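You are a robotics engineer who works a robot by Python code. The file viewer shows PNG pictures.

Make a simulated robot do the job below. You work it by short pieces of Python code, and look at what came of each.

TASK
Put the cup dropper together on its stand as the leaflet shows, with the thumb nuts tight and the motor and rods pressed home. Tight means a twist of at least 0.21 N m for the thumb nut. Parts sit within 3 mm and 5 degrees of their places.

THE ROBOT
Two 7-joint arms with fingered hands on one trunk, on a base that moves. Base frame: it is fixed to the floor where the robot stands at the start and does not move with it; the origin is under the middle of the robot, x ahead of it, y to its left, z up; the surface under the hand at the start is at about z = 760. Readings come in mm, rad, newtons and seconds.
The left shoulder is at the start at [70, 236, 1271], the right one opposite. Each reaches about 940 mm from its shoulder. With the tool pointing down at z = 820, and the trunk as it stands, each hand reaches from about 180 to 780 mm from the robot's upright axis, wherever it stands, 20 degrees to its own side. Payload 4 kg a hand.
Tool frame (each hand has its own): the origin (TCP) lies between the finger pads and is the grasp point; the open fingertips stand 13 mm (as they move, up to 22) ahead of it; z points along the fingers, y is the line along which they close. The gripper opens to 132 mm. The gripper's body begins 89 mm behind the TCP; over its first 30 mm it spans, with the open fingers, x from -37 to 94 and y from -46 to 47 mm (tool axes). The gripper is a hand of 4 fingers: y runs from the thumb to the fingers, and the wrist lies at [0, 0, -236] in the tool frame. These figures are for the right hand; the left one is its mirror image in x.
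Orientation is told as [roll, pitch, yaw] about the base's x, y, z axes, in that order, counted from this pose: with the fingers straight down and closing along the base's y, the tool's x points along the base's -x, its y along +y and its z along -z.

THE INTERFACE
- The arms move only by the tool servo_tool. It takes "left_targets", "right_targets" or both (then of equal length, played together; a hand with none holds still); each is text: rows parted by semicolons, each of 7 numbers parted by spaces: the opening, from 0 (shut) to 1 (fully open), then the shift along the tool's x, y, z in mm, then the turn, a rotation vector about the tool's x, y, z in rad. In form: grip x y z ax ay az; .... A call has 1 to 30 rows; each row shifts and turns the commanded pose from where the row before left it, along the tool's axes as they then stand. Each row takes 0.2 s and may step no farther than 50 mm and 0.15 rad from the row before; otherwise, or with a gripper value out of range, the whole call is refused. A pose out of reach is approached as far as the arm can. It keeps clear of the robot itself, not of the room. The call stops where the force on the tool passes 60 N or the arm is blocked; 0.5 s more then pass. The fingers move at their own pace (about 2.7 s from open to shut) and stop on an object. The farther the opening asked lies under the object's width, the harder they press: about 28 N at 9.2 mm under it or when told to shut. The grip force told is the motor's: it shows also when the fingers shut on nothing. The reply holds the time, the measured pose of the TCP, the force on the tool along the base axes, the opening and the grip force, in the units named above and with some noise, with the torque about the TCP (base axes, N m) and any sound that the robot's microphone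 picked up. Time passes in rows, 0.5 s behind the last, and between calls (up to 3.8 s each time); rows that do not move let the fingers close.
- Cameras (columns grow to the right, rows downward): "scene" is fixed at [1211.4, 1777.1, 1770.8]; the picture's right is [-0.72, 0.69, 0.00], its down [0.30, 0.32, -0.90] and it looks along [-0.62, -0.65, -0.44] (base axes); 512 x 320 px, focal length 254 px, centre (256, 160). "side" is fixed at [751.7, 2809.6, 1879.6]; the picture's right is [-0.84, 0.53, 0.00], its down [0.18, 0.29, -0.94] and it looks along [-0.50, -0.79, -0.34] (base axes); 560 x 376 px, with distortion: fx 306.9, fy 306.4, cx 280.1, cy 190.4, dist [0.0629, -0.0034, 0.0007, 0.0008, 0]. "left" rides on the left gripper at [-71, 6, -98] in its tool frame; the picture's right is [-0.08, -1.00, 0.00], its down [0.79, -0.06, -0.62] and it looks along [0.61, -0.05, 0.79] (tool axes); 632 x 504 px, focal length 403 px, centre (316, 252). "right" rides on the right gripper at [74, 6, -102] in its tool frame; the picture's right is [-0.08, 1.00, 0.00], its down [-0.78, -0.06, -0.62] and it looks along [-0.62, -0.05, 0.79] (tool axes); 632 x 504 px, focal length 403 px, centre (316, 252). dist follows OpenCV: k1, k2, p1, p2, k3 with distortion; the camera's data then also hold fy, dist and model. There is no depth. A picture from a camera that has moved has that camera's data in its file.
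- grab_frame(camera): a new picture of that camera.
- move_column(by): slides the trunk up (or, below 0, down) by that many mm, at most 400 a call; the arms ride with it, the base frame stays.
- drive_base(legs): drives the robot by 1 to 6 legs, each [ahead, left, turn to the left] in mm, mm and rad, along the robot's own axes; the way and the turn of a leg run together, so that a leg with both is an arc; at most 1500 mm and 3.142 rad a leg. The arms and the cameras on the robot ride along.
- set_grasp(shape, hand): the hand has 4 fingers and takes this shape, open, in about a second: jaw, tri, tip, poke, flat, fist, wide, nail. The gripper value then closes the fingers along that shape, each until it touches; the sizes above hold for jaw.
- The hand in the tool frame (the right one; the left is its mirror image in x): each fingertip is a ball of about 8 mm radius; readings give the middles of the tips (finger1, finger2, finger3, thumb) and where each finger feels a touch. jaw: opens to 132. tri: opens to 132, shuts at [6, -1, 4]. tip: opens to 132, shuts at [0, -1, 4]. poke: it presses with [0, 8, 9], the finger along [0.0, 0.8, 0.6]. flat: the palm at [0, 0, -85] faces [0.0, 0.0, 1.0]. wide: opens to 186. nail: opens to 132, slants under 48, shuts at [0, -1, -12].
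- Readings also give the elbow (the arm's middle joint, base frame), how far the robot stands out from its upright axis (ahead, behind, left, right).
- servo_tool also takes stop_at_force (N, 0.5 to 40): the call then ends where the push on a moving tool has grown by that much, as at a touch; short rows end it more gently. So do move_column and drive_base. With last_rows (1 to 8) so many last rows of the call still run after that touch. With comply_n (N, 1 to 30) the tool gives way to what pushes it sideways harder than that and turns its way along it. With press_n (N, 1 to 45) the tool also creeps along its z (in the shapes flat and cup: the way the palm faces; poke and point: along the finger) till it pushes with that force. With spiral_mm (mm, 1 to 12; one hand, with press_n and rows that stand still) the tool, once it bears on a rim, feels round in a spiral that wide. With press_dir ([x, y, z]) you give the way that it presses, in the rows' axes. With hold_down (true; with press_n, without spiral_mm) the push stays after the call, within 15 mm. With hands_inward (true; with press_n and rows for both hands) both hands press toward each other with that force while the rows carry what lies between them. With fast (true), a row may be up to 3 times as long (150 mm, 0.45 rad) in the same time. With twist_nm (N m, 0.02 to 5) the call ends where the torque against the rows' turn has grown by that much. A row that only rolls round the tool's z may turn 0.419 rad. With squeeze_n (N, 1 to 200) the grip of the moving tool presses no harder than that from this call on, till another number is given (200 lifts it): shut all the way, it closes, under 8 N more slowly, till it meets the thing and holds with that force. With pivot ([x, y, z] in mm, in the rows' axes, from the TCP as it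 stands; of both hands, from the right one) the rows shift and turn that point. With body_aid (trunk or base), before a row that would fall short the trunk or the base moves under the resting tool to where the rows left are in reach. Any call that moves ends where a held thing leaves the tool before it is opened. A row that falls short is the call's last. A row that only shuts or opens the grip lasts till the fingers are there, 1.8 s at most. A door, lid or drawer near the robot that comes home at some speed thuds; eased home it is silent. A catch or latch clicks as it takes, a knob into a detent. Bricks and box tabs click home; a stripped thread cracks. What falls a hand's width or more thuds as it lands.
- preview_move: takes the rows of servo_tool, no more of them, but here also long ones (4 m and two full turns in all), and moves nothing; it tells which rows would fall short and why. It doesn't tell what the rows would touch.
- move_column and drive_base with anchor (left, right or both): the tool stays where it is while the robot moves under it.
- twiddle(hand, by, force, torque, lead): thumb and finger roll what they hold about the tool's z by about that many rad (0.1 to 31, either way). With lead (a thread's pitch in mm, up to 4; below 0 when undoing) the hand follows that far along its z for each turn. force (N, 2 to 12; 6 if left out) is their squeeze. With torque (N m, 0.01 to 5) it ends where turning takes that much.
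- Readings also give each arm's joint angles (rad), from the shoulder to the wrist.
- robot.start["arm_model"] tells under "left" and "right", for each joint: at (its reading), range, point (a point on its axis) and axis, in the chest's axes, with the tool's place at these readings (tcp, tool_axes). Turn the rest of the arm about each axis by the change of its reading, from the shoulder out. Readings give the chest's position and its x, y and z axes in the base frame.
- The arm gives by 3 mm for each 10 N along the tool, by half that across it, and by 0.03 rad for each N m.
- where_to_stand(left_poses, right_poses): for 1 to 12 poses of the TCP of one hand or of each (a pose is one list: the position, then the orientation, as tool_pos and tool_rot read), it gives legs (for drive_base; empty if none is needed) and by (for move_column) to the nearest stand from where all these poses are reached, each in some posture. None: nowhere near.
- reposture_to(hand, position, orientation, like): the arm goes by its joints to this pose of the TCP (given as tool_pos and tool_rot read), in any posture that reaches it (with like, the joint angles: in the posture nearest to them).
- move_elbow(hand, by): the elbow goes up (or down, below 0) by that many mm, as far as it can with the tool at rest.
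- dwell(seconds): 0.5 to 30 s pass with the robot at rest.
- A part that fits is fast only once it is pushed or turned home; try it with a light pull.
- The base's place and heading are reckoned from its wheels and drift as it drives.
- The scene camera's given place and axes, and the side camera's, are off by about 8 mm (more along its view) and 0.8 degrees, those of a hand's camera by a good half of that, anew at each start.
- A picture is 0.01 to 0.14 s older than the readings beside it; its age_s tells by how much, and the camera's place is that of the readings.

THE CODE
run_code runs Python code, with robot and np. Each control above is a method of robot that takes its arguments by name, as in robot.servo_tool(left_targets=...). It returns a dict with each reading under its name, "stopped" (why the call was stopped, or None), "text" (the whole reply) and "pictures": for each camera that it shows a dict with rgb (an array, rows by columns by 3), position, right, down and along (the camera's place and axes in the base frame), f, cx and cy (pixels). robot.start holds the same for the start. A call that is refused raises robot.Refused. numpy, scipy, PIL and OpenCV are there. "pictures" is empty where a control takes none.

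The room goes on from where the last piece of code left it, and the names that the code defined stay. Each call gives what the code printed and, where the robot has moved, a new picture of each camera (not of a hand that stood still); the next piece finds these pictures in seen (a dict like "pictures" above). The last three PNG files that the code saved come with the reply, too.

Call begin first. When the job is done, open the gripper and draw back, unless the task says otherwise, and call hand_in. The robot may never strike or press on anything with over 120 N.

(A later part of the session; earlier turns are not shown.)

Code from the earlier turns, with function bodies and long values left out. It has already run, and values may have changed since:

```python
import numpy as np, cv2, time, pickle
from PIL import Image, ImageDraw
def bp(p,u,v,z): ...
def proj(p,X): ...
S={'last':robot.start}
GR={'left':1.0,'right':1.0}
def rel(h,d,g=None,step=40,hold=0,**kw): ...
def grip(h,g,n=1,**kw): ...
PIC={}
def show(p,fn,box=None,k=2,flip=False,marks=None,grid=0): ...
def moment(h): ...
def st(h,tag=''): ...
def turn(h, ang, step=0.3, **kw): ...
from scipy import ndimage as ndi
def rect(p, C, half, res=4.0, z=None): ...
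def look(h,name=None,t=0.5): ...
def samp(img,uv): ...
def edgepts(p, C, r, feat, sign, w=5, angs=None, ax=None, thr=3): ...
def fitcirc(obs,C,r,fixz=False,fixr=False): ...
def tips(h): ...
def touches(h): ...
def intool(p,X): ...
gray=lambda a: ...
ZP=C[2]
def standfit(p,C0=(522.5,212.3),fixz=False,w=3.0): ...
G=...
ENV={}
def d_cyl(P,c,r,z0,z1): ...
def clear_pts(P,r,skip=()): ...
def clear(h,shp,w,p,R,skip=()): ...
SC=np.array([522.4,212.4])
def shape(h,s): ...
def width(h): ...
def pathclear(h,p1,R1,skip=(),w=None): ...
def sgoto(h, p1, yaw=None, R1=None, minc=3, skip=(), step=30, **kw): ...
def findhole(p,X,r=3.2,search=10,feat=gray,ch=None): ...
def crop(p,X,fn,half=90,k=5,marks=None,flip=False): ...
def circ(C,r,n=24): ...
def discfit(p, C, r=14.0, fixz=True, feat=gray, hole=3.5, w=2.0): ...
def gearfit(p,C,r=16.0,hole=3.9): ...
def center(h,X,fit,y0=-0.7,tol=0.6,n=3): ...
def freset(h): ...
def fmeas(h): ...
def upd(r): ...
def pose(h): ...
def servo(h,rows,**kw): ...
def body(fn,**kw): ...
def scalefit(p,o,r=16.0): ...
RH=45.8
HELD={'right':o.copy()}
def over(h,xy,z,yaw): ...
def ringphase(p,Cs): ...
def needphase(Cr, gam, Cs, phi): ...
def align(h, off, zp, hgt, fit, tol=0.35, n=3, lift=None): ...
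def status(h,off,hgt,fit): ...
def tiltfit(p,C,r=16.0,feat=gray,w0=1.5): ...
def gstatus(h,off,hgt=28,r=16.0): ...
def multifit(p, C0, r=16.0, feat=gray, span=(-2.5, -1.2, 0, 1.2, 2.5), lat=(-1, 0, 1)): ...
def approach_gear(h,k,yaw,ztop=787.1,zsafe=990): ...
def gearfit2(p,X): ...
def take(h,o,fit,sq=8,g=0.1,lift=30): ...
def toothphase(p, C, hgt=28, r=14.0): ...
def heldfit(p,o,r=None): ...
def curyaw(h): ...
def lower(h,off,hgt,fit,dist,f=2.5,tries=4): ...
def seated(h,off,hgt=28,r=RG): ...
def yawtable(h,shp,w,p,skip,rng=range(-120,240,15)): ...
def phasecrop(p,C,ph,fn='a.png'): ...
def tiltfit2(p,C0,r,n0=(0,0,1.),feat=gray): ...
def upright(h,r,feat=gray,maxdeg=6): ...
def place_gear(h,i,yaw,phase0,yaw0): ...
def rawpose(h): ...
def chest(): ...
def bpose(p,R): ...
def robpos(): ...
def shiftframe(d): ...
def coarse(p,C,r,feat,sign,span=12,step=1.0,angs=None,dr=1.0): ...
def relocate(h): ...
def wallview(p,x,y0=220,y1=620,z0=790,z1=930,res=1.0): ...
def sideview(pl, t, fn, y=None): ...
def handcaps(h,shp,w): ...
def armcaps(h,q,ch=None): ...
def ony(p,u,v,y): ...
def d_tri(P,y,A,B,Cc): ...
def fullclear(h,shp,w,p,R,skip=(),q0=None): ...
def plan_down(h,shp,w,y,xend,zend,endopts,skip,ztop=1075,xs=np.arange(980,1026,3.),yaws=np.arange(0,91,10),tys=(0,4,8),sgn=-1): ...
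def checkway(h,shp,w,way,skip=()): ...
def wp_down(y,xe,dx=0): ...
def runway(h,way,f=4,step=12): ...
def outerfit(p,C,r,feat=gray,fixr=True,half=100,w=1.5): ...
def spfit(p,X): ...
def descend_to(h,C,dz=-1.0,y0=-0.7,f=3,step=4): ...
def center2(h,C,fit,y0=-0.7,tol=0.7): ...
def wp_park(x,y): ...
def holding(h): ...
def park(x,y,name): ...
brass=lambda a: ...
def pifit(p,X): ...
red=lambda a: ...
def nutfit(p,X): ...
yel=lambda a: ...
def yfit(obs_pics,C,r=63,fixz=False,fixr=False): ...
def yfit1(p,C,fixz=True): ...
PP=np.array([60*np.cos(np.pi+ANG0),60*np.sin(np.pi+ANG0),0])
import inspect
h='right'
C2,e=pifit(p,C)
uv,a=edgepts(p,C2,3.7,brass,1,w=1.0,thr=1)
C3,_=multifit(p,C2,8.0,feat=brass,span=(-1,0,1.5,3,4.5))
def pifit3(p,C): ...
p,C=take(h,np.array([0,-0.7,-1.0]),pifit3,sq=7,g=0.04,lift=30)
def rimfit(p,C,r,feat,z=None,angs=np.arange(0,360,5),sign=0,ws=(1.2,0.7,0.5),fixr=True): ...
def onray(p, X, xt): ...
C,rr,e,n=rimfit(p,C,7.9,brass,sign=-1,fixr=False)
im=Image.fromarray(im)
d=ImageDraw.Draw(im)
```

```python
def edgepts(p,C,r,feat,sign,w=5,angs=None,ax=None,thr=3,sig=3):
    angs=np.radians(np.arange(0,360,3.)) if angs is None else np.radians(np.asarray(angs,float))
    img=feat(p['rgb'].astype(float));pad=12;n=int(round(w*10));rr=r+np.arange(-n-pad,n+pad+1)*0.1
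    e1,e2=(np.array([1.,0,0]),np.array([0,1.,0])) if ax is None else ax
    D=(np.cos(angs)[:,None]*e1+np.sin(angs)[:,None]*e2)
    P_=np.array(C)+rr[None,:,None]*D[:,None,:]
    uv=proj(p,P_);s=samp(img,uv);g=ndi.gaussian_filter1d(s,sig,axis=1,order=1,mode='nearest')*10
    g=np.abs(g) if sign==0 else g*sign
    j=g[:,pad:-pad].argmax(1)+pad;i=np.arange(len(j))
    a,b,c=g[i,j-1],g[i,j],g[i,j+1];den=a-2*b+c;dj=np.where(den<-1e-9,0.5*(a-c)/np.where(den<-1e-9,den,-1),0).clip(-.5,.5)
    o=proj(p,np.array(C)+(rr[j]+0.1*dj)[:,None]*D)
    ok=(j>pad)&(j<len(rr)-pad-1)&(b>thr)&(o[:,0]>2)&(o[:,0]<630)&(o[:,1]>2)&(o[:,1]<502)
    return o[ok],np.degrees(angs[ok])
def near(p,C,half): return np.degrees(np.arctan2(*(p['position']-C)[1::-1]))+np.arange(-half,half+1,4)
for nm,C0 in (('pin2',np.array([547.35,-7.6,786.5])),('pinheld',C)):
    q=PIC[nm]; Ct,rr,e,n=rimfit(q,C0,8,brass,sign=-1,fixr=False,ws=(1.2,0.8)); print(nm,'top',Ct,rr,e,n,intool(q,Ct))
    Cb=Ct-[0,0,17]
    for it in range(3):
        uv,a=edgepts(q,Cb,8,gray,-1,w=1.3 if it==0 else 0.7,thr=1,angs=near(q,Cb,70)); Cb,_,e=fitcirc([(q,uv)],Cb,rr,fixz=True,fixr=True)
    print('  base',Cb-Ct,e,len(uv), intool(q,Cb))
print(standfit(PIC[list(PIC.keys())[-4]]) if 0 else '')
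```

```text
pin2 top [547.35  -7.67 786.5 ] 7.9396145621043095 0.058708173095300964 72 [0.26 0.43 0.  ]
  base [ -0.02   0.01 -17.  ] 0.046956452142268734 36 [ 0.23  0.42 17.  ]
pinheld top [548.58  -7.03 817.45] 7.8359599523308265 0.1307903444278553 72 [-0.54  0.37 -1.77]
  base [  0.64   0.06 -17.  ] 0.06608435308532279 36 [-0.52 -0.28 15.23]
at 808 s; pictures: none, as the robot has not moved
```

```python
def piheld(p,o):
    t,R=p['tool']; C=t+R@o
    C,rr,e,n=rimfit(p,C,7.9,brass,sign=-1,fixr=False,ws=(1.5,0.8)); return intool(p,C),e,C
def pilean(p,C):
    Cb=C-[0,0,17]
    for it in range(3):
        uv,a=edgepts(p,Cb,8,gray,-1,w=1.3 if it==0 else 0.7,thr=1,angs=near(p,Cb,70)); Cb,_,e=fitcirc([(p,uv)],Cb,7.9,fixz=True,fixr=True)
    n=(C-Cb)/np.linalg.norm(C-Cb); return n,e
HELD[h]=np.array([-0.4,0.37,-1.95])
ENV.pop('pinion');ENV.pop('pinion_t')
p0,_=pose(h); sgoto(h,[p0[0],p0[1],995],step=20,minc=0)
print(PP)
sgoto(h,over(h,SC+PP[:2],995,90),90,step=25); sgoto(h,over(h,SC+PP[:2],968,90),90,step=10)
p=look(h); Cs,e,m=standfit(p); Cr,gam,q_,n=ringphase(p,Cs); need=needphase(Cr,gam,Cs,179.8); print(Cs,e,m,Cr-Cs,gam,q_,n,'need',need)
o,e,C=piheld(p,HELD[h]); n,e2=pilean(p,C); print(o,e,np.degrees(n[:2]),e2)
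show(p,'a.png',k=2,marks=proj(p,np.vstack([circ(Cs+PP+[0,0,10],3,8),circ(Cs,RH,24)])))
```

```text
[-60.     0.21   0.  ]
[521.73 212.08 894.05] 0.0840199788521474 83 [ 0.75 -0.06 10.  ] 4.745334758342022 0.9638363228756489 23 need -0.23388815429535725
[ 0.05 -0.92 -1.96] 0.08233907839105559 [ 0.31 -1.32] 0.042921950073315784
at 815 s; pictures: scene, right, side, a.png
```

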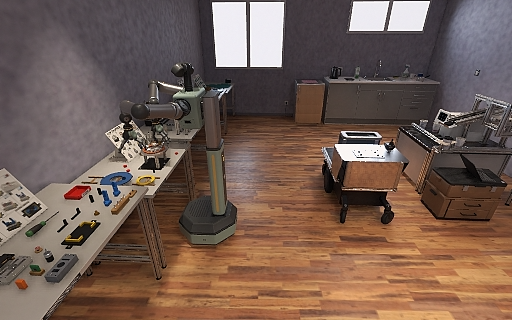

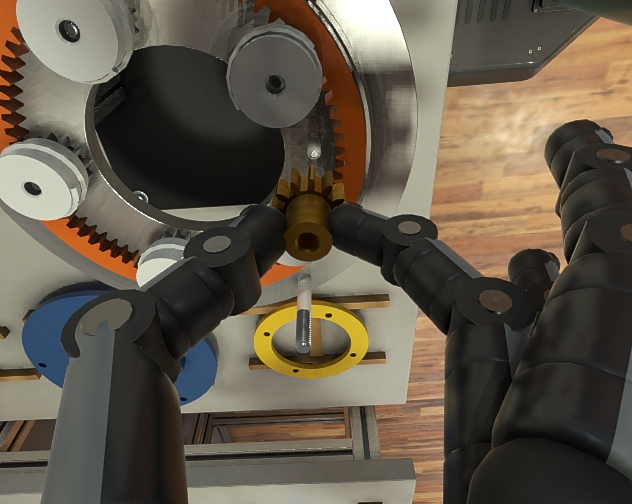

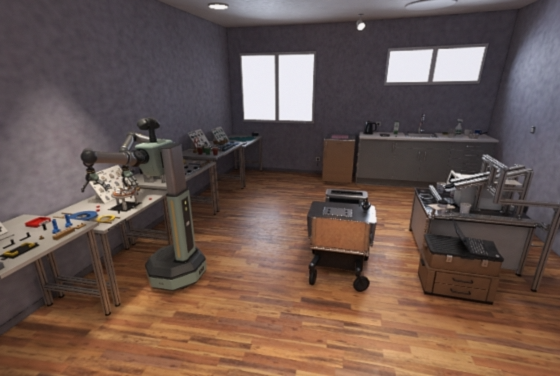

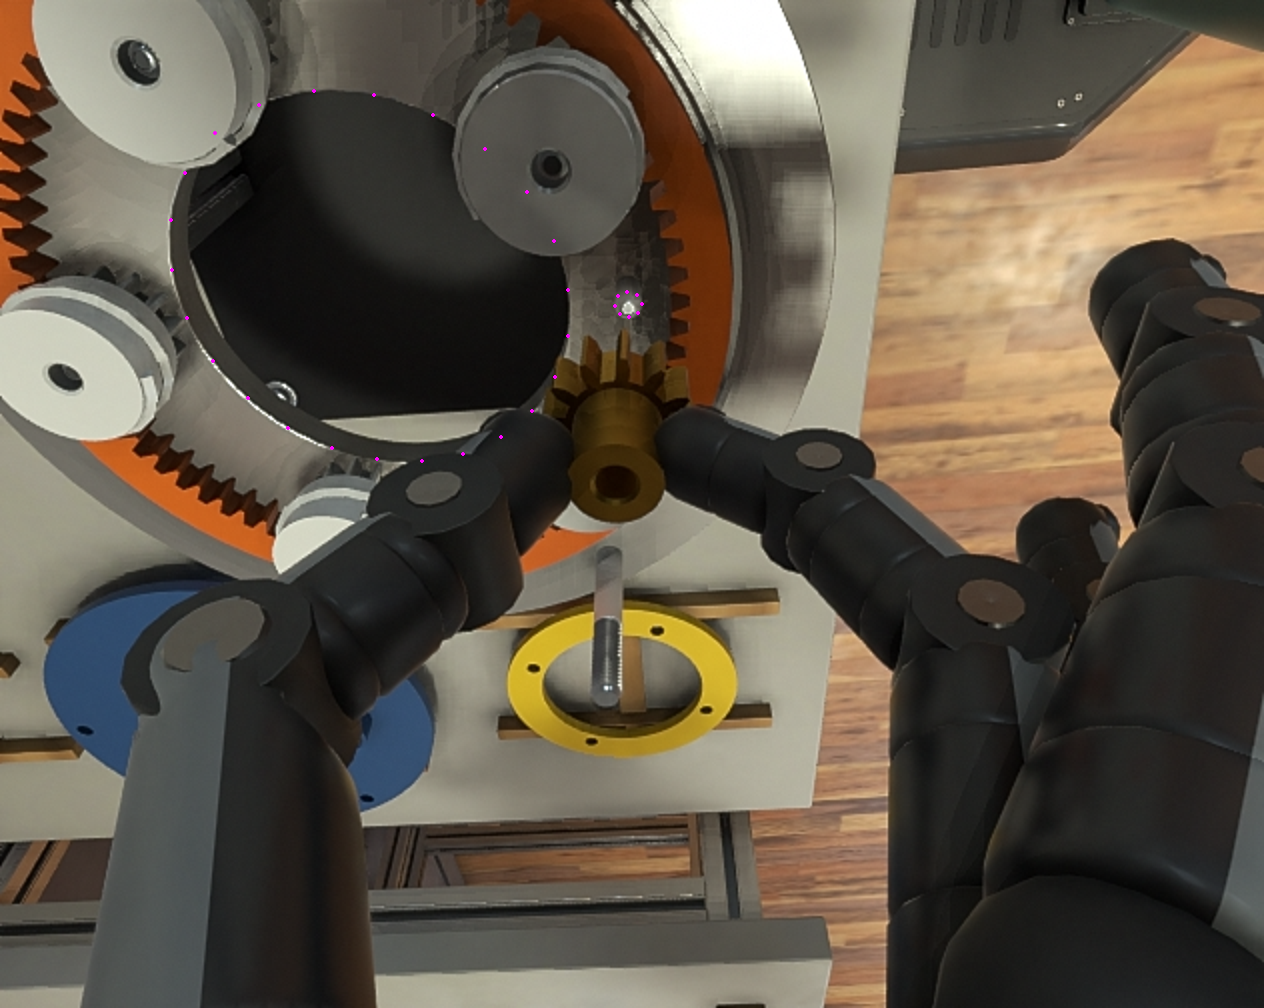

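```python
def dial(p,C,fn='b.png',gain=2.5):
    im=rect(p,C,22,res=20); im=np.clip(im.astype(float)*gain,0,255).astype(np.uint8)
    im=Image.fromarray(im); d=ImageDraw.Draw(im)
    for a in range(0,360,10):
        x,y=np.cos(np.radians(a)),np.sin(np.radians(a))
        d.line([(440-y*20*(8 if a%30==0 else 14),440-x*20*(8 if a%30==0 else 14)),(440-y*20*16,440-x*20*16)],fill=(0,0,255)); d.text((440-y*20*17-8,440-x*20*17-5),str(a),fill=(0,0,255))
    im.save(fn)
HELD[h]=o
rv=np.cross(n,[0,0,1.]); t,R=pose(h); servo(h,[[GR[h],0,0,0,*(R.T@rv)]],pivot=list(map(float,HELD[h])))
p=look(h); o,e,C=piheld(p,HELD[h]); n,e2=pilean(p,C); print(o,e,np.degrees(n[:2]),e2); HELD[h]=o
dial(p,C-n*17); st(h); print(touches(h))
Cs,e,m=standfit(p); Cr,gam,q_,n_=ringphase(p,Cs); need=needphase(Cr,gam,Cs,179.8); print(Cs,e,m,Cr-Cs,gam,q_,n_,'need',need)
im=rect(p,Cs+PP+[0,0,10],22,res=20); Image.fromarray(im).save('a.png')
```

```text
[-0.16 -0.18 -1.96] 0.07871841787919864 [-1.07  0.17] 0.05345965458949875
 r t 816.4 p [463.3 212.4 969.1] rpy(deg) [ 0.   1.1 89.8] F [0.1 0.3 0. ] M [-0.02  0.01 -0.02] w 13.6 ff 7.0 stop None
[None, [-1.2, 6.9, 4.1], None, [-0.5, -8.7, 3.3]]
[522.37 212.36 894.29] 0.0816423196646312 78 [ 0.68  0.   10.  ] 4.672861293356671 0.9715667370243499 25 need -0.9977102872437058
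at 816 s; pictures: scene, side, b.png, a.png
```

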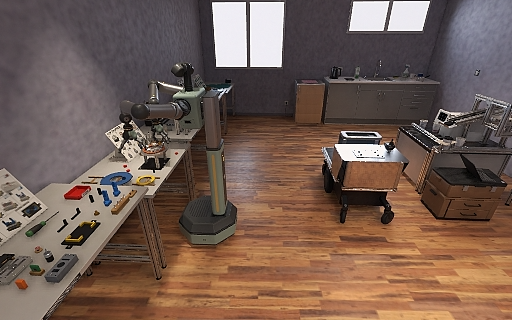

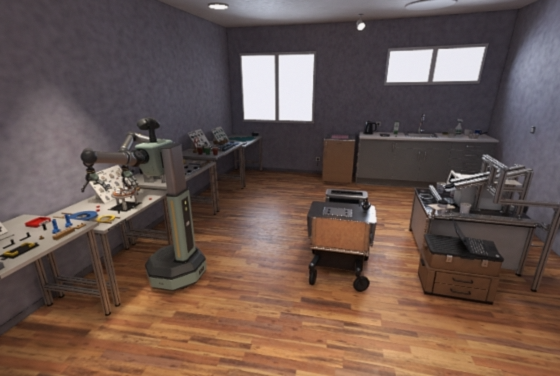

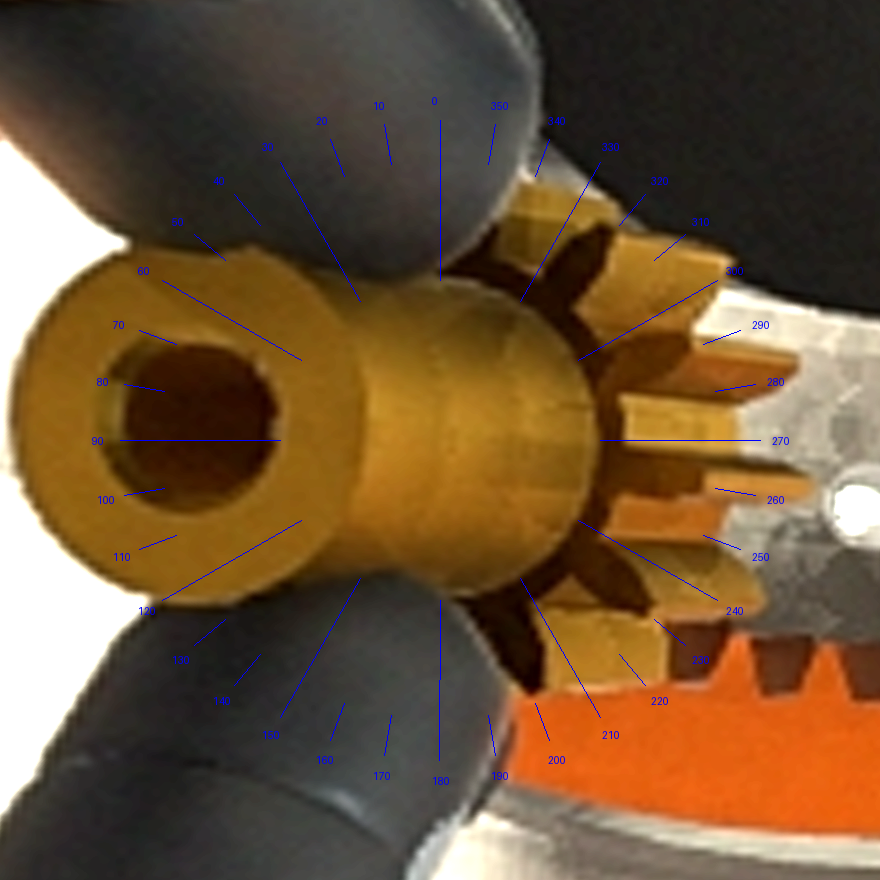

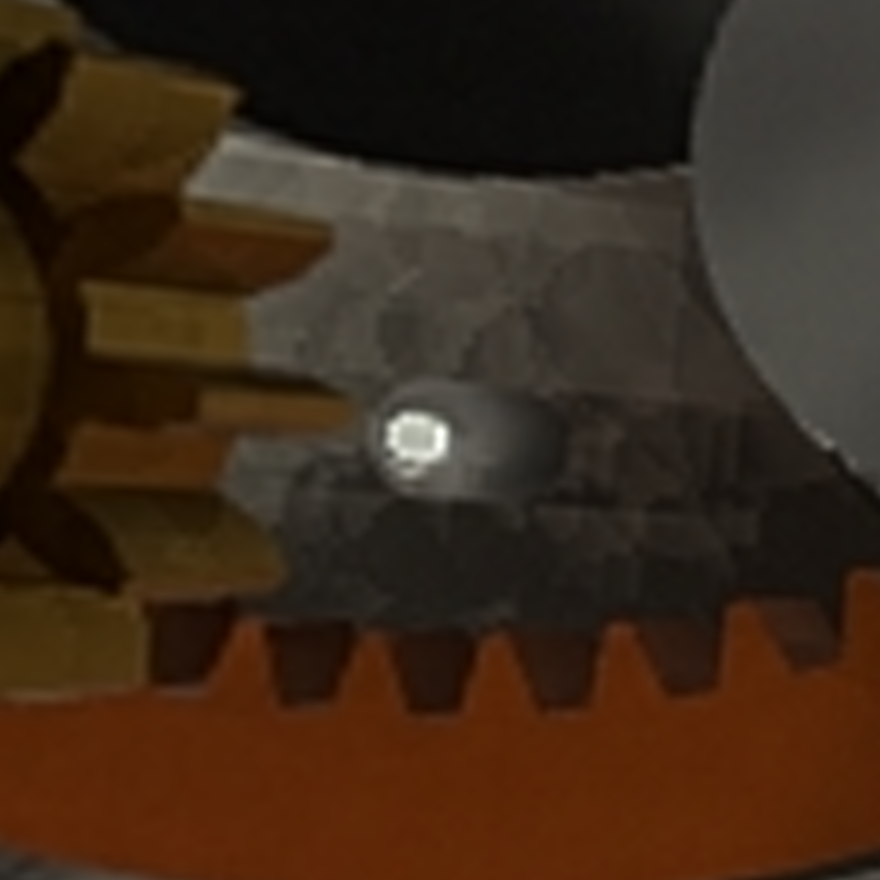

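```python
turn(h,np.radians(8),pivot=list(map(float,HELD[h])))
def pibot(p,o):
    o,e,C=piheld(p,o); n,e2=pilean(p,C); print('   lean',np.degrees(n[:2])); S['n']=n
    Cb=C-n*28; return o,e,np.array([Cb[0],Cb[1],C[2]])
p,Cs,d,gap=align(h,PP,12,28,pibot,n=1,tol=0.6)
print(clear(h,'tip+',14,pose(h)[0]-[0,0,gap+12],pose(h)[1],skip=('ring','plate'))[:3])
rel(h,[0,0,-(gap-4)],step=5)
p,Cs,d,gap=align(h,PP,12,28,pibot,tol=0.5)
t,R=p['tool'];C=t+R@HELD[h]; dial(p,C-S['n']*17); st(h); crop(p,C,'a.png',half=130,k=4)
```

```text
lean [-0.98 -0.14]
  stand [521.53 212.28 894.84] 0.1 97 held [-0.08 -0.18 -1.96] 0.1 d [-2.85 -0.07] gap 36.0
   lean [-1.02 -0.02]
  stand [522.14 212.72 894.94] 0.09 102 held [-0.11 -0.17 -1.96] 0.09 d [0.99 0.22] gap 36.1
[(6.4, 'pg2'), (11.3, 'pg3'), (17.9, 'legs')]
   lean [-1.12  0.57]
  stand [522.55 213.2  894.07] 0.07 85 held [-0.31 -0.16 -1.96] 0.1 d [1.24 0.66] gap 5.2
   lean [-1.25  0.59]
  stand [522.62 212.41 894.18] 0.07 84 held [-0.31 -0.16 -1.96] 0.1 d [ 0.13 -0.35] gap 5.4
 r t 821.6 p [461.8 212.9 937.6] rpy(deg) [ 0.1  1.3 97.6] F [ 0.4 -1.  -0.1] M [ 0.03 -0.01  0.01] w 13.6 ff 7.2 stop None
at 822 s; pictures: scene, right, side, b.png, a.png
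```

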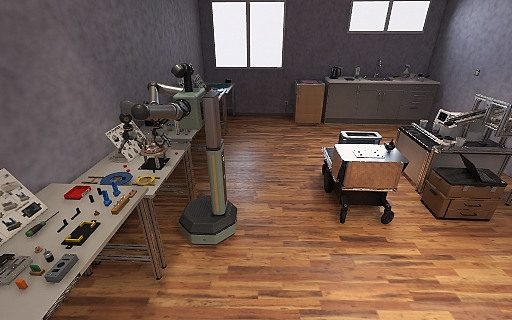

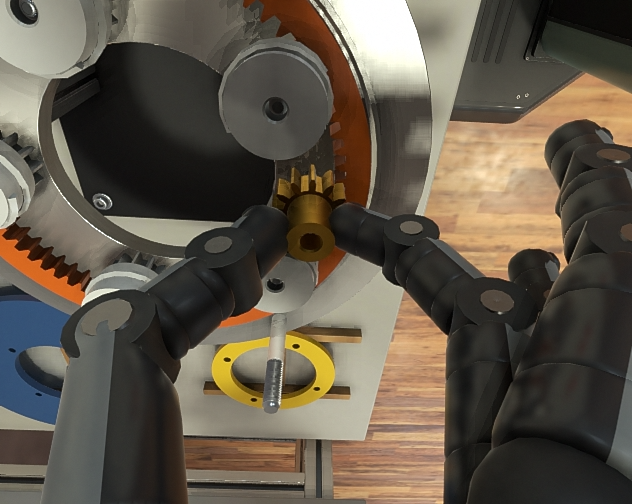

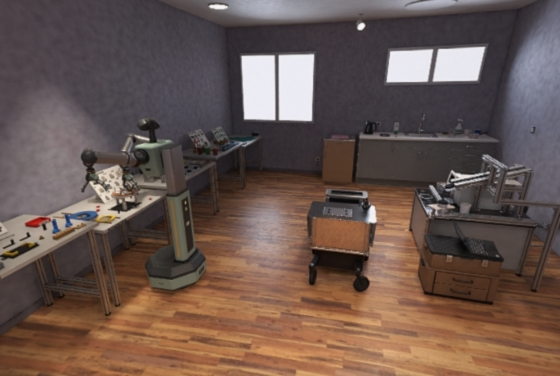

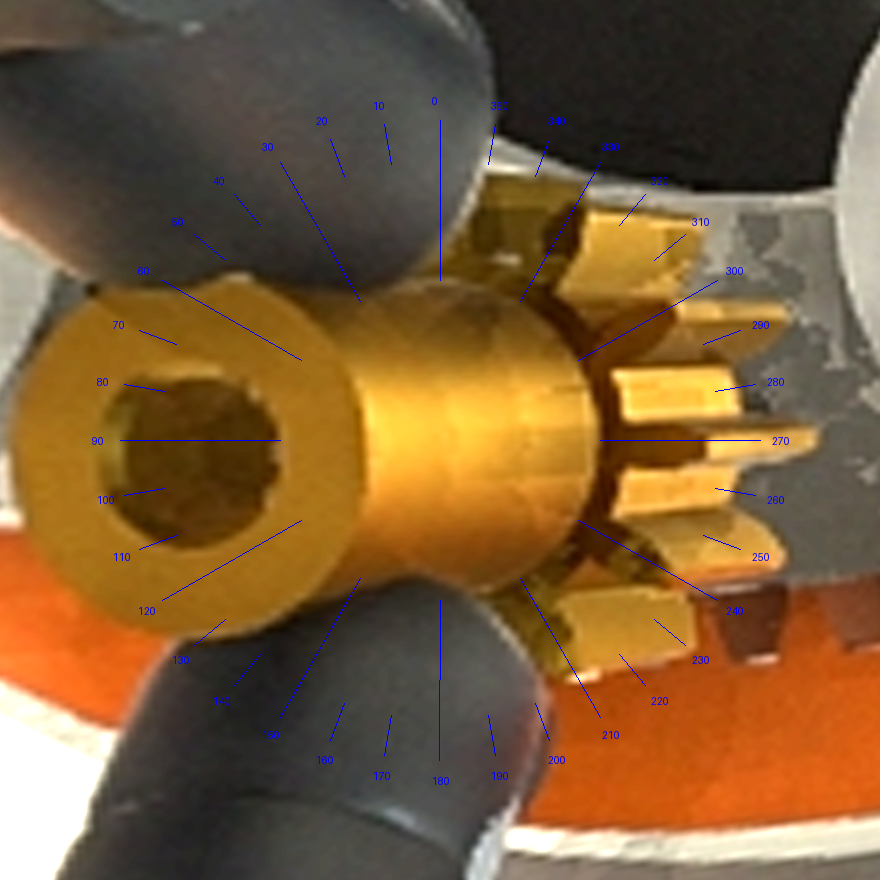

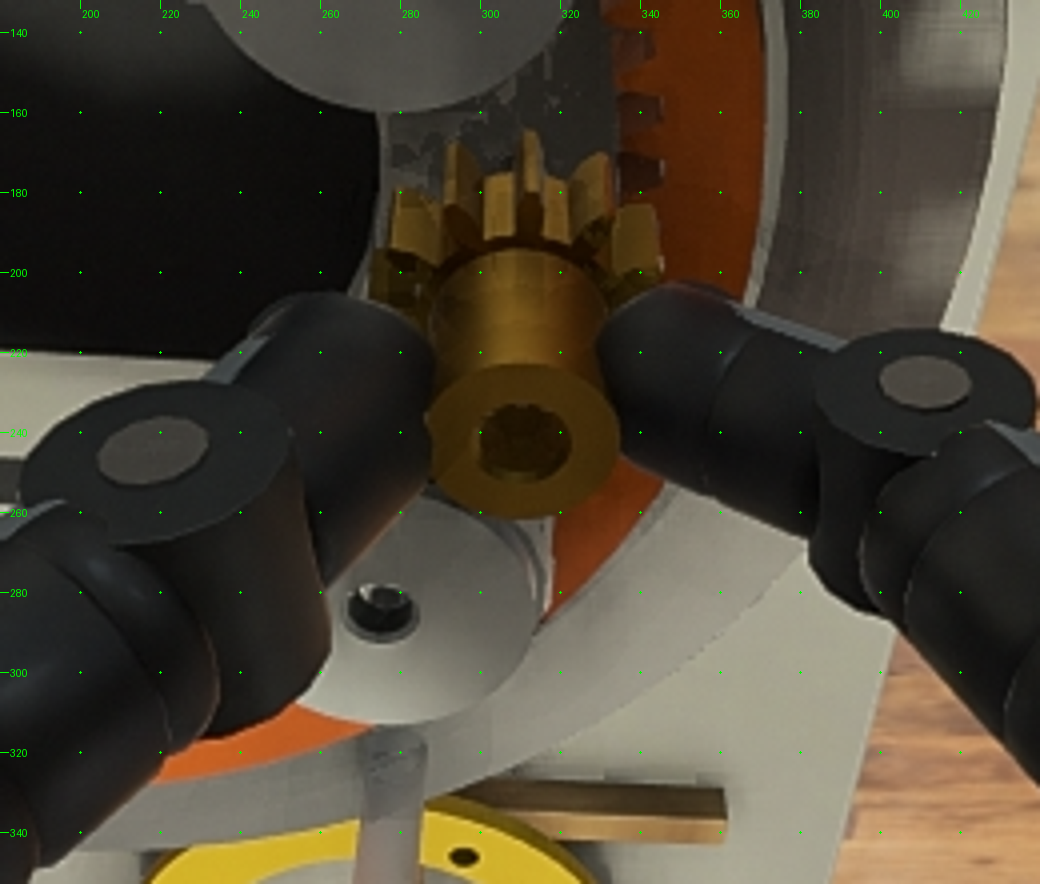

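```python
ok,p,Cs=lower(h,PP,28,pibot,gap+13.5,f=2.0,tries=1); print(ok,touches(h),moment(h)); st(h)
o,e,C=pibot(p,HELD[h]); print(o,C-Cs-PP)
crop(p,Cs+PP+[0,0,20],'a.png',half=110,k=4)
```

```text
STOP: stopped in row 16 (right hand): the force on the tool changed by as mu
  left 0.1 F [ 0.24 -1.2  -0.5 ] d [-0.5  -0.63]
True [None, [-1.1, 7.4, 4.2], None, [1.1, -8.3, 3.0]] [ 0.01  0.04 -0.02]
 r t 825.9 p [463.  212.4 920.6] rpy(deg) [ 0.1  1.3 97.6] F [ 0.2 -1.2 -0.5] M [ 0.01  0.04 -0.02] w 14.5 ff 7.3 stop None
   lean [-0.31  0.8 ]
[-0.54  0.08 -1.97] [ 0.38  0.44 28.1 ]
at 826 s; pictures: scene, right, side, a.png
```

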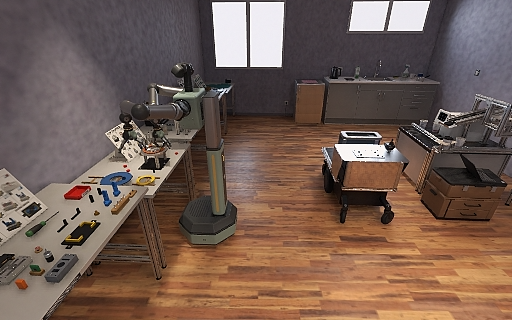

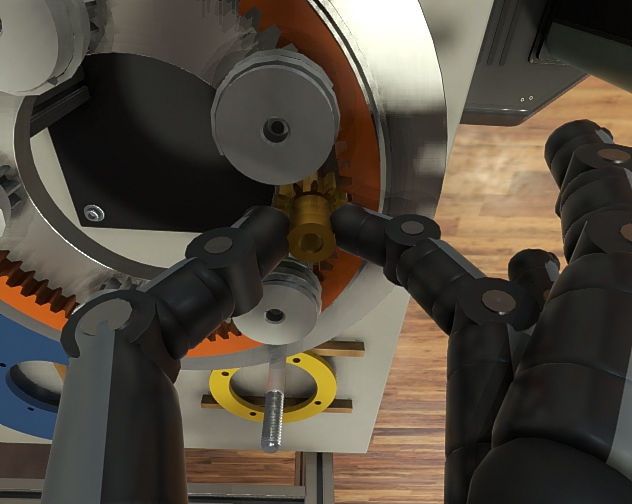

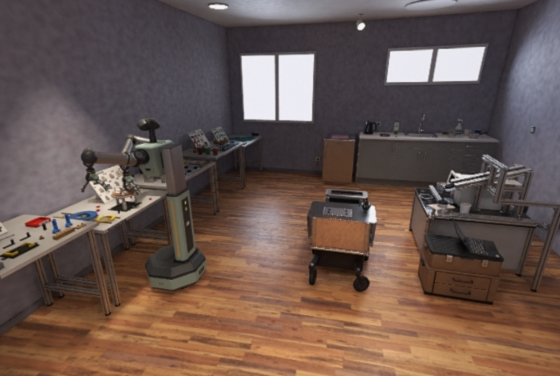

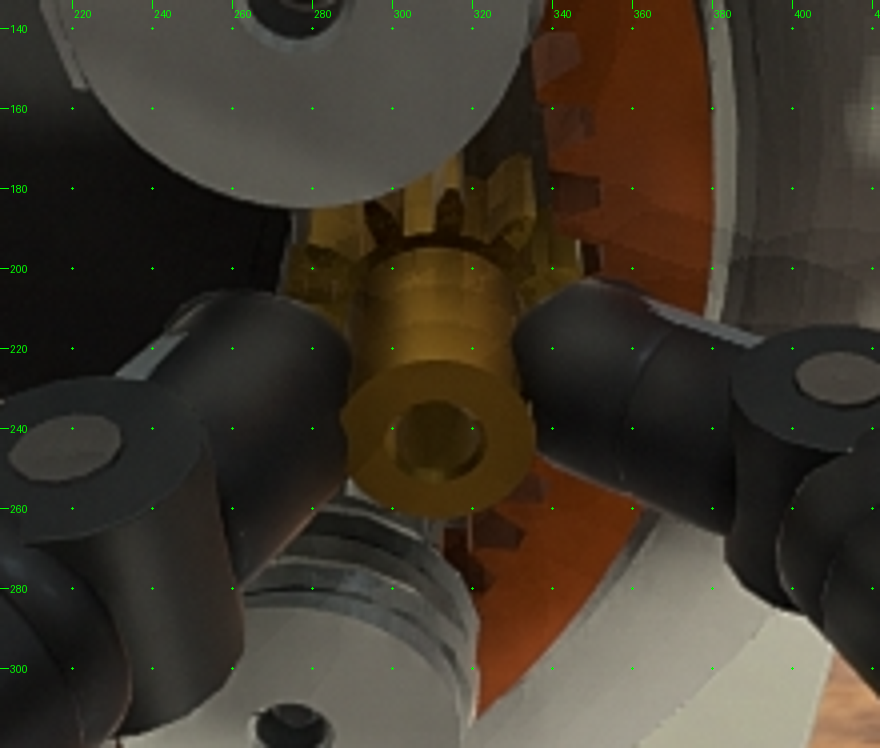

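```python
grip(h,26/132,4); print(width(h),touches(h))
rel(h,[0,0,45],step=8,stop_at_force=4)
ENV['pinion']=lambda P,c=SC+PP[:2]: d_cyl(P,c,8,ZP,ZP+28)
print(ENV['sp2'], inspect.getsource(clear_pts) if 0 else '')
p=look(h); Cs,e,m=standfit(p); C,rr,e2,n=rimfit(p,Cs+PP+[0,0,28],8,brass,sign=-1,fixr=False,ws=(1.5,0.8)); print(Cs,C-Cs-PP,rr,e2,n)
crop(p,Cs+PP+[0,0,15],'a.png',half=70,k=6)
```

```text
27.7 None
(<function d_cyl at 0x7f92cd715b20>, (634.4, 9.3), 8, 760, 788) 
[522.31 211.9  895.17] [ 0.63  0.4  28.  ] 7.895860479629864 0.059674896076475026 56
at 831 s; pictures: scene, right, side, a.png
```

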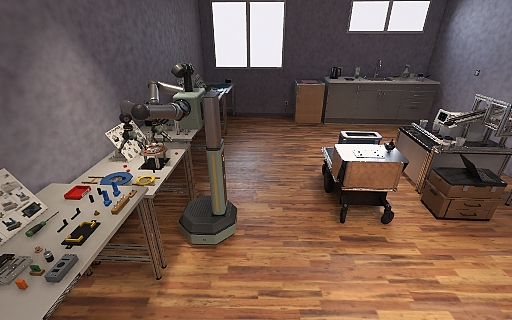

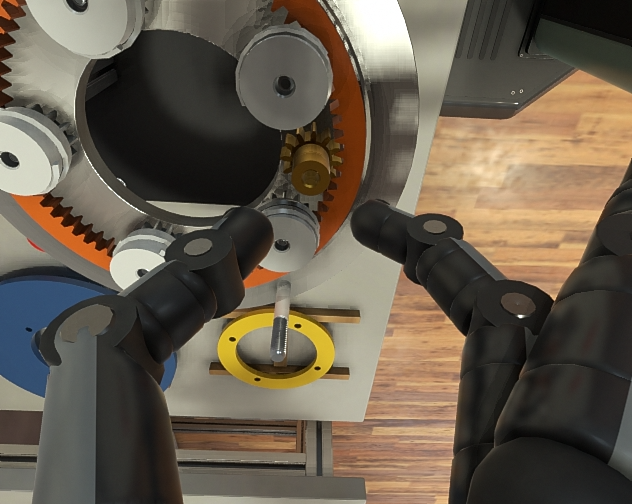

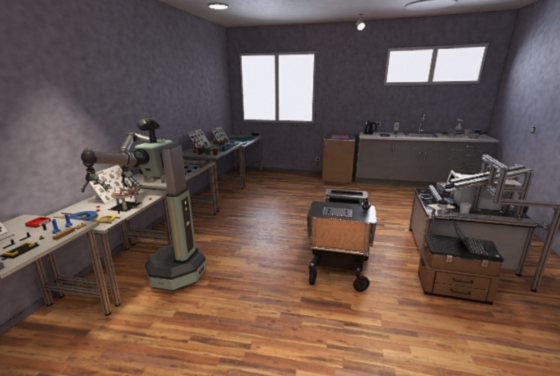

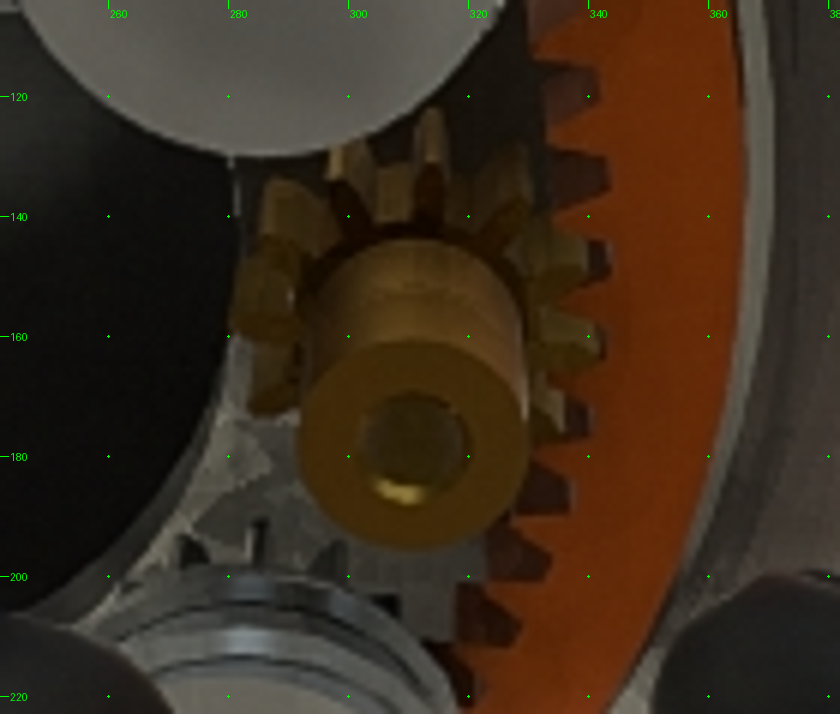

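```python
ENV['pinion']=(d_cyl,tuple(SC+PP[:2]),8,ZP,ZP+28)
for k in ('stud0','stud1','stud2','rack','motor','rod0','rod1','legs','sp1','sp3','plate','ring','gus1','gus2'): print(k,ENV[k][1:])
STUD=[97*np.array([np.cos(np.radians(a-0.2)),np.sin(np.radians(a-0.2)),0]) for a in (0,120,240)]
for nm in ('sp2','sp3'): print(nm,yawtable(h,'tip',28,G[nm]+[0,0,-1],(nm,'table'),range(-30,210,15)))
for i in range(3): print('stud',i,yawtable(h,'tip+',16,np.r_[SC,ZP+27]+STUD[i],('stud%d'%i,'ring','plate'),range(-90,210,15)))
print('sp1',yawtable('left','tip',28,[484,361,787],('sp1','table'),range(-180,180,15)))
print('stud1 L',yawtable('left','tip+',16,np.r_[SC,ZP+27]+STUD[1],('stud1','ring','plate'),range(-180,180,15)))
```

```text
stud0 (array([619.4, 212.4]), 4, 895, 947)
stud1 (array([473.9, 296.4]), 4, 895, 947)
stud2 (array([473.9, 128.4]), 4, 895, 947)
rack ((695, -200, 760), (745, 65, 786))
motor ((721, 38), 13, 760, 845)
rod0 ((721, -15), 6, 760, 920)
rod1 ((721, -67), 6, 760, 920)
legs (array([522.4, 212.4]), 105, 760, 890)
sp1 ((484, 361), 8, 760, 788)
sp3 (array([630.63, -87.9 ]), 8, 760, 788)
plate (array([522.4, 212.4]), 108, 886, 900)
ring (array([522.4, 212.4]), 84, 886, 906)
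gus1 (107, (779, 760), (949, 760), (887, 966))
gus2 (-143, (779, 760), (947, 760), (886, 966))
sp2 [(-30, 13), (-15, 27), (0, 20), (15, 12), (30, 16), (45, 13), (60, 22), (75, 22), (90, 22), (105, 17), (120, 19), (135, 7), (150, 0), (165, -18), (180, -9), (195, 2)]
sp3 [(-30, 3), (-15, 1), (0, 7), (15, 2), (30, 20), (45, 34), (60, 30), (75, 27), (90, 26), (105, 25), (120, 25), (135, 14), (150, -2), (165, -13), (180, -2), (195, -15)]
stud 0 [(-90, -8), (-75, -6), (-60, -4), (-45, 0), (-30, 5), (-15, 10), (0, 14), (15, 10), (30, -8), (45, -8), (60, -8), (75, -8), (90, -8), (105, -8), (120, -8), (135, -8), (150, -8), (165, 10), (180, 14), (195, 10)]
stud 1 [(-90, -14), (-75, 0), (-60, 15), (-45, 10), (-30, 5), (-15, 2), (0, 1), (15, 2), (30, 6), (45, 10), (60, 15), (75, 19), (90, 19), (105, 19), (120, 15), (135, 9), (150, -6), (165, -2), (180, -4), (195, -5)]
stud 2 [(-90, -14), (-75, -11), (-60, -13), (-45, -14), (-30, 1), (-15, -6), (0, -3), (15, -3), (30, -6), (45, 9), (60, 15), (75, 19), (90, 19), (105, 19), (120, 15), (135, 10), (150, 5), (165, 2), (180, 1), (195, 2)]
sp1 [(-180, -65), (-165, -58), (-150, -65), (-135, -51), (-120, -27), (-105, -17), (-90, -17), (-75, -17), (-60, -17), (-45, -11), (-30, -10), (-15, -3), (0, -10), (15, -12), (30, -10), (45, -3), (60, -2), (75, -2), (90, -9), (105, -11), (120, -9), (135, -7), (150, -29), (165, -52)]
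stud1 L [(-180, -4), (-165, -5), (-150, 0), (-135, -14), (-120, -12), (-105, -11), (-90, -14), (-75, 0), (-60, 15), (-45, 10), (-30, 5), (-15, 2), (0, 1), (15, 2), (30, 6), (45, 10), (60, 15), (75, 19), (90, 19), (105, 19), (120, 15), (135, 9), (150, -6), (165, -2)]
at 831 s; pictures: none, as the robot has not moved
```

```python
sgoto(h,[*pose(h)[0][:2],1000],90,step=20)
sgoto(h,[634.4,9.3,1000],90,step=30); sgoto(h,[634.4,9.3,815],90,step=20)
p=look(h,'sp2')
def spfind(p,X,span=8):
    C=coarse(p,np.array(X,float),8,gray,1,span=span,step=0.5,angs=near(p,X,75)+180)
    return C
print(spfind(p,G['sp2']))
crop(p,G['sp2'],'a.png',half=70,k=6,marks=circ(G['sp2'],8,12))
```

```text
(array([634.4,  11.3, 788. ]), np.float64(25.0))
at 837 s; pictures: scene, right, side, a.png
```

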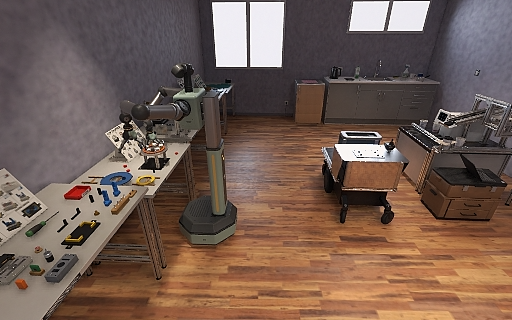

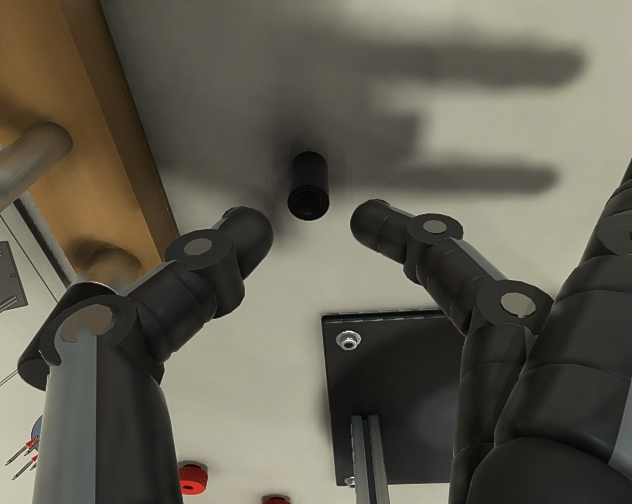

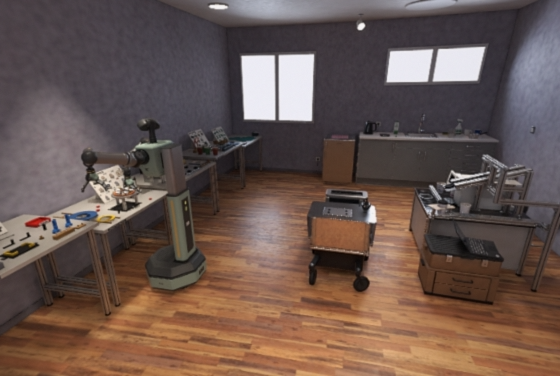

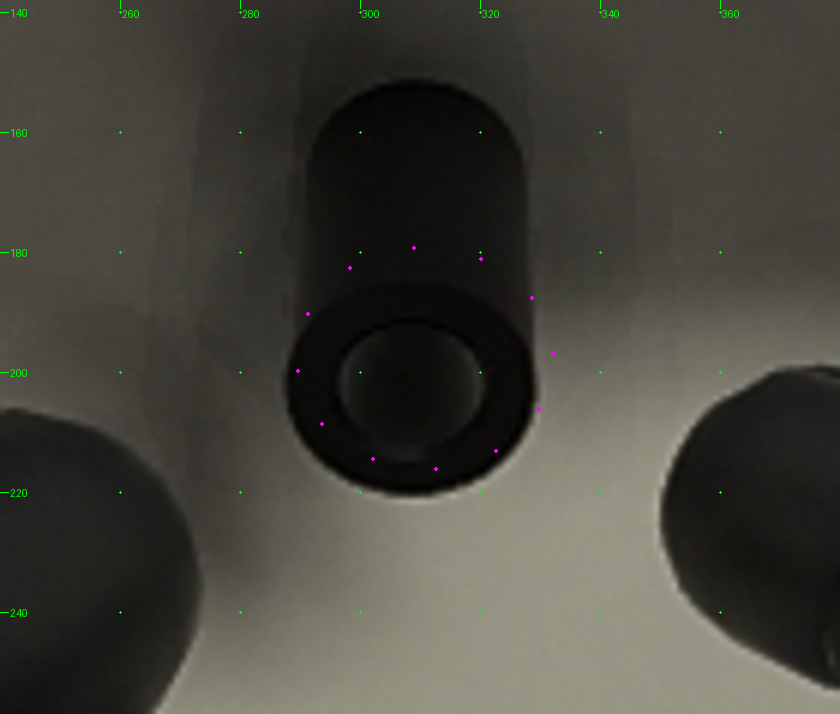

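```python
lgray=lambda a:30*np.log(a.mean(-1)+12)
def arcfit(p,C,r,angs,feat=lgray,sign=1,ws=(2.5,1.2,0.7),fixr=True,thr=1.0):
    C=np.array(C,float)
    for w in ws:
        uv,a=edgepts(p,C,r,feat,sign,w=w,thr=thr,angs=angs)
        if len(uv)<5: return C,r,9.9,len(uv)
        C,rr,e=fitcirc([(p,uv)],C,r,fixz=True,fixr=fixr)
    return C,rr,e,len(uv)
def spfit(p,X):
    C,rr,e,n=arcfit(p,X,7.95,near(p,X,75)+180); return C,round(e,2)
def spfoot(p,C,hgt=28):
    Cb,rr,e,n=arcfit(p,C-[0,0,hgt],7.95,near(p,C,70)); return Cb,round(e,2)
C,e=spfit(p,[634.4,11.3,788]); print(C,e,arcfit(p,C,8,near(p,C,95)+180,fixr=False),spfoot(p,C),spfoot(p,C,27),spfoot(p,C,30))
ZS=787.0
C[2]=ZS
sgoto(h,[C[0],C[1],803],90,step=10,skip=('sp2',))
p,C=center2(h,C,spfit)
r=descend_to(h,C,dz=-1.5); st(h)
p=look(h,'sp2b'); C2,e=spfit(p,C); print(C2,e,intool(p,C2),arcfit(p,C2,8,near(p,C2,95)+180,fixr=False),spfoot(p,C2)); crop(p,C2,'a.png',half=100,k=4,marks=circ(C2,8,12))
```

```text
[635.49  11.21 788.  ] 0.02 (array([635.51,  11.31, 788.  ]), np.float64(7.866876077807807), np.float64(0.01700954185970538), 48) (array([635.44,  10.97, 760.  ]), np.float64(0.03)) (array([635.39,  10.54, 761.  ]), np.float64(0.03)) (array([635.54,  11.84, 758.  ]), np.float64(0.03))
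  off [-1.83 -0.36 -0.  ] 0.03 top-TCP -16.6
  off [0.25 1.5  0.  ] 0.02 top-TCP -16.6
  off [-0.34 -0.62 -0.  ] 0.03 top-TCP -16.3
 r t 841.9 p [634.7  12.2 784.7] rpy(deg) [ 0.1  0.1 89.8] F [0.1 0.1 0.3] M [-0.04  0.01 -0.01] w 25.3 ff 0.1 stop None
[634.66  13.6  787.  ] 0.05 [-1.37  0.1  -2.34] (array([634.61,  13.32, 787.  ]), np.float64(8.182758046341718), np.float64(0.013646604578323895), 48) (array([634.46,  12.12, 759.  ]), np.float64(0.02))
at 842 s; pictures: scene, right, side, a.png
```

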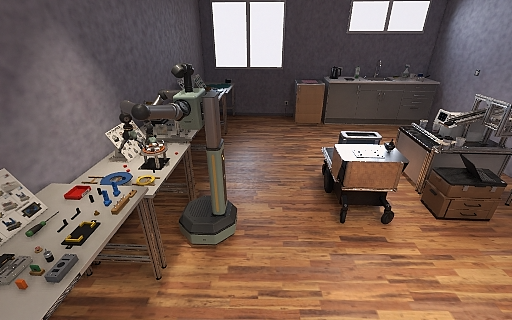

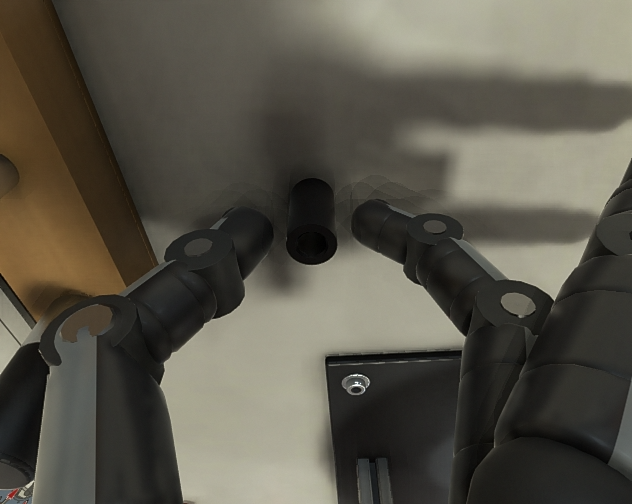

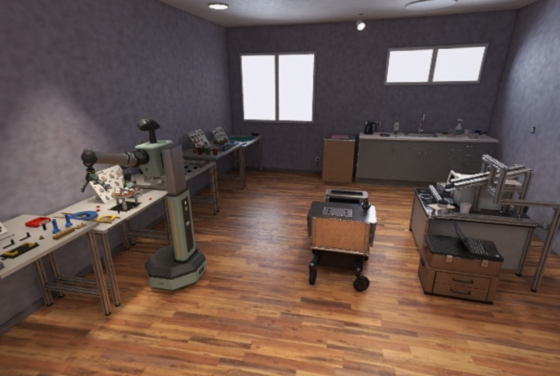

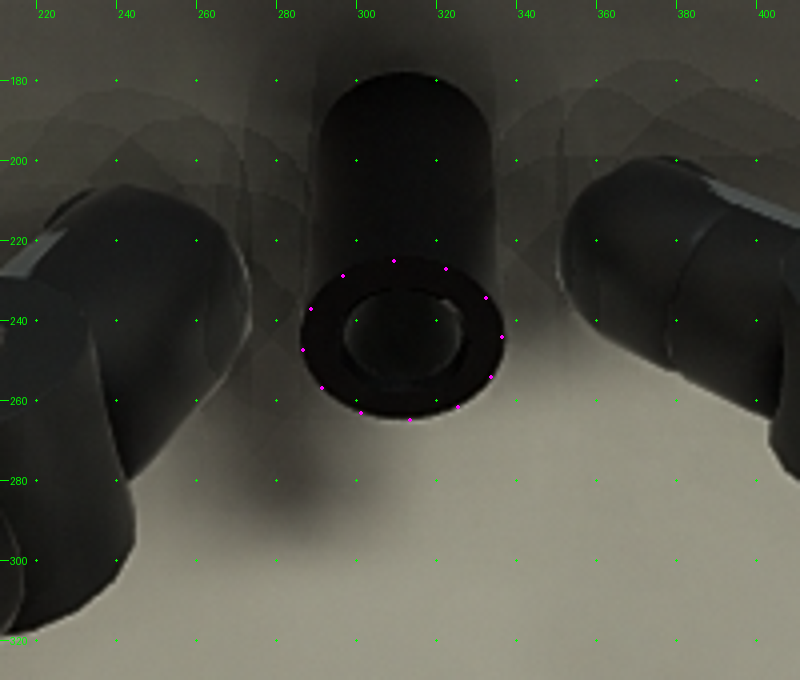

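```python
ZS=788.7; HS=29.0
rel(h,[0,0,1.8],hold=1)
def spheld(p,o):
    t,R=p['tool']; C=t+R@o
    C,rr,e,n=arcfit(p,C,8.0,near(p,C,62)+180,ws=(1.8,1.0,0.7))
    Cb,rr,e2,n=arcfit(p,C-[0,0,HS],8.0,near(p,C,62),ws=(3,1.2,0.7)); S['n']=(C-Cb)/np.linalg.norm(C-Cb); S['Ct']=C
    print('   lean',np.degrees(S['n'][:2]),round(e,2),round(e2,2),n)
    return intool(p,C),e,np.array([Cb[0],Cb[1],C[2]])
p=look(h); print(spheld(p,np.array([0,0,-2.3])))
grip(h,0.04,4,squeeze_n=7); print(width(h),touches(h))
rel(h,[0,0,30],step=6); p=look(h); o,e,C=spheld(p,np.array([0,-0.3,-3.3])); HELD[h]=o; print(o,touches(h),tips(h)); st(h)
crop(p,S['Ct']-[0,0,12],'a.png',half=70,k=6,marks=np.vstack([circ(S['Ct'],8,12),circ(C-[0,0,HS],8,24)]))
```

```text
lean [ 0.1  -0.47] 0.02 0.03 32
(array([ 1.6, -0.5, -2.3]), np.float64(0.01931162227856653), array([635.25,  10.82, 788.8 ]))
9.1 [None, [2.3, 8.2, 4.5], None, [0.6, -6.9, 4.1]]
   lean [-1.63 -1.22] 0.03 0.03 32
[ 3.04  1.17 -3.29] [None, [3.0, 8.2, 5.0], None, [1.5, -7.1, 3.9]] [[ 23.3  77.5   3.2]
 [ -0.4  13.8   5.4]
 [-22.1  79.    4.2]
 [ -0.3 -14.7   5. ]]
 r t 847.3 p [634.1  12.5 816.4] rpy(deg) [ 0.1  0.1 89.8] F [ 0.2  0.2 -0.2] M [-0.03  0.03  0.02] w 8.6 ff 6.5 stop None
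at 847 s; pictures: scene, right, side, a.png
```

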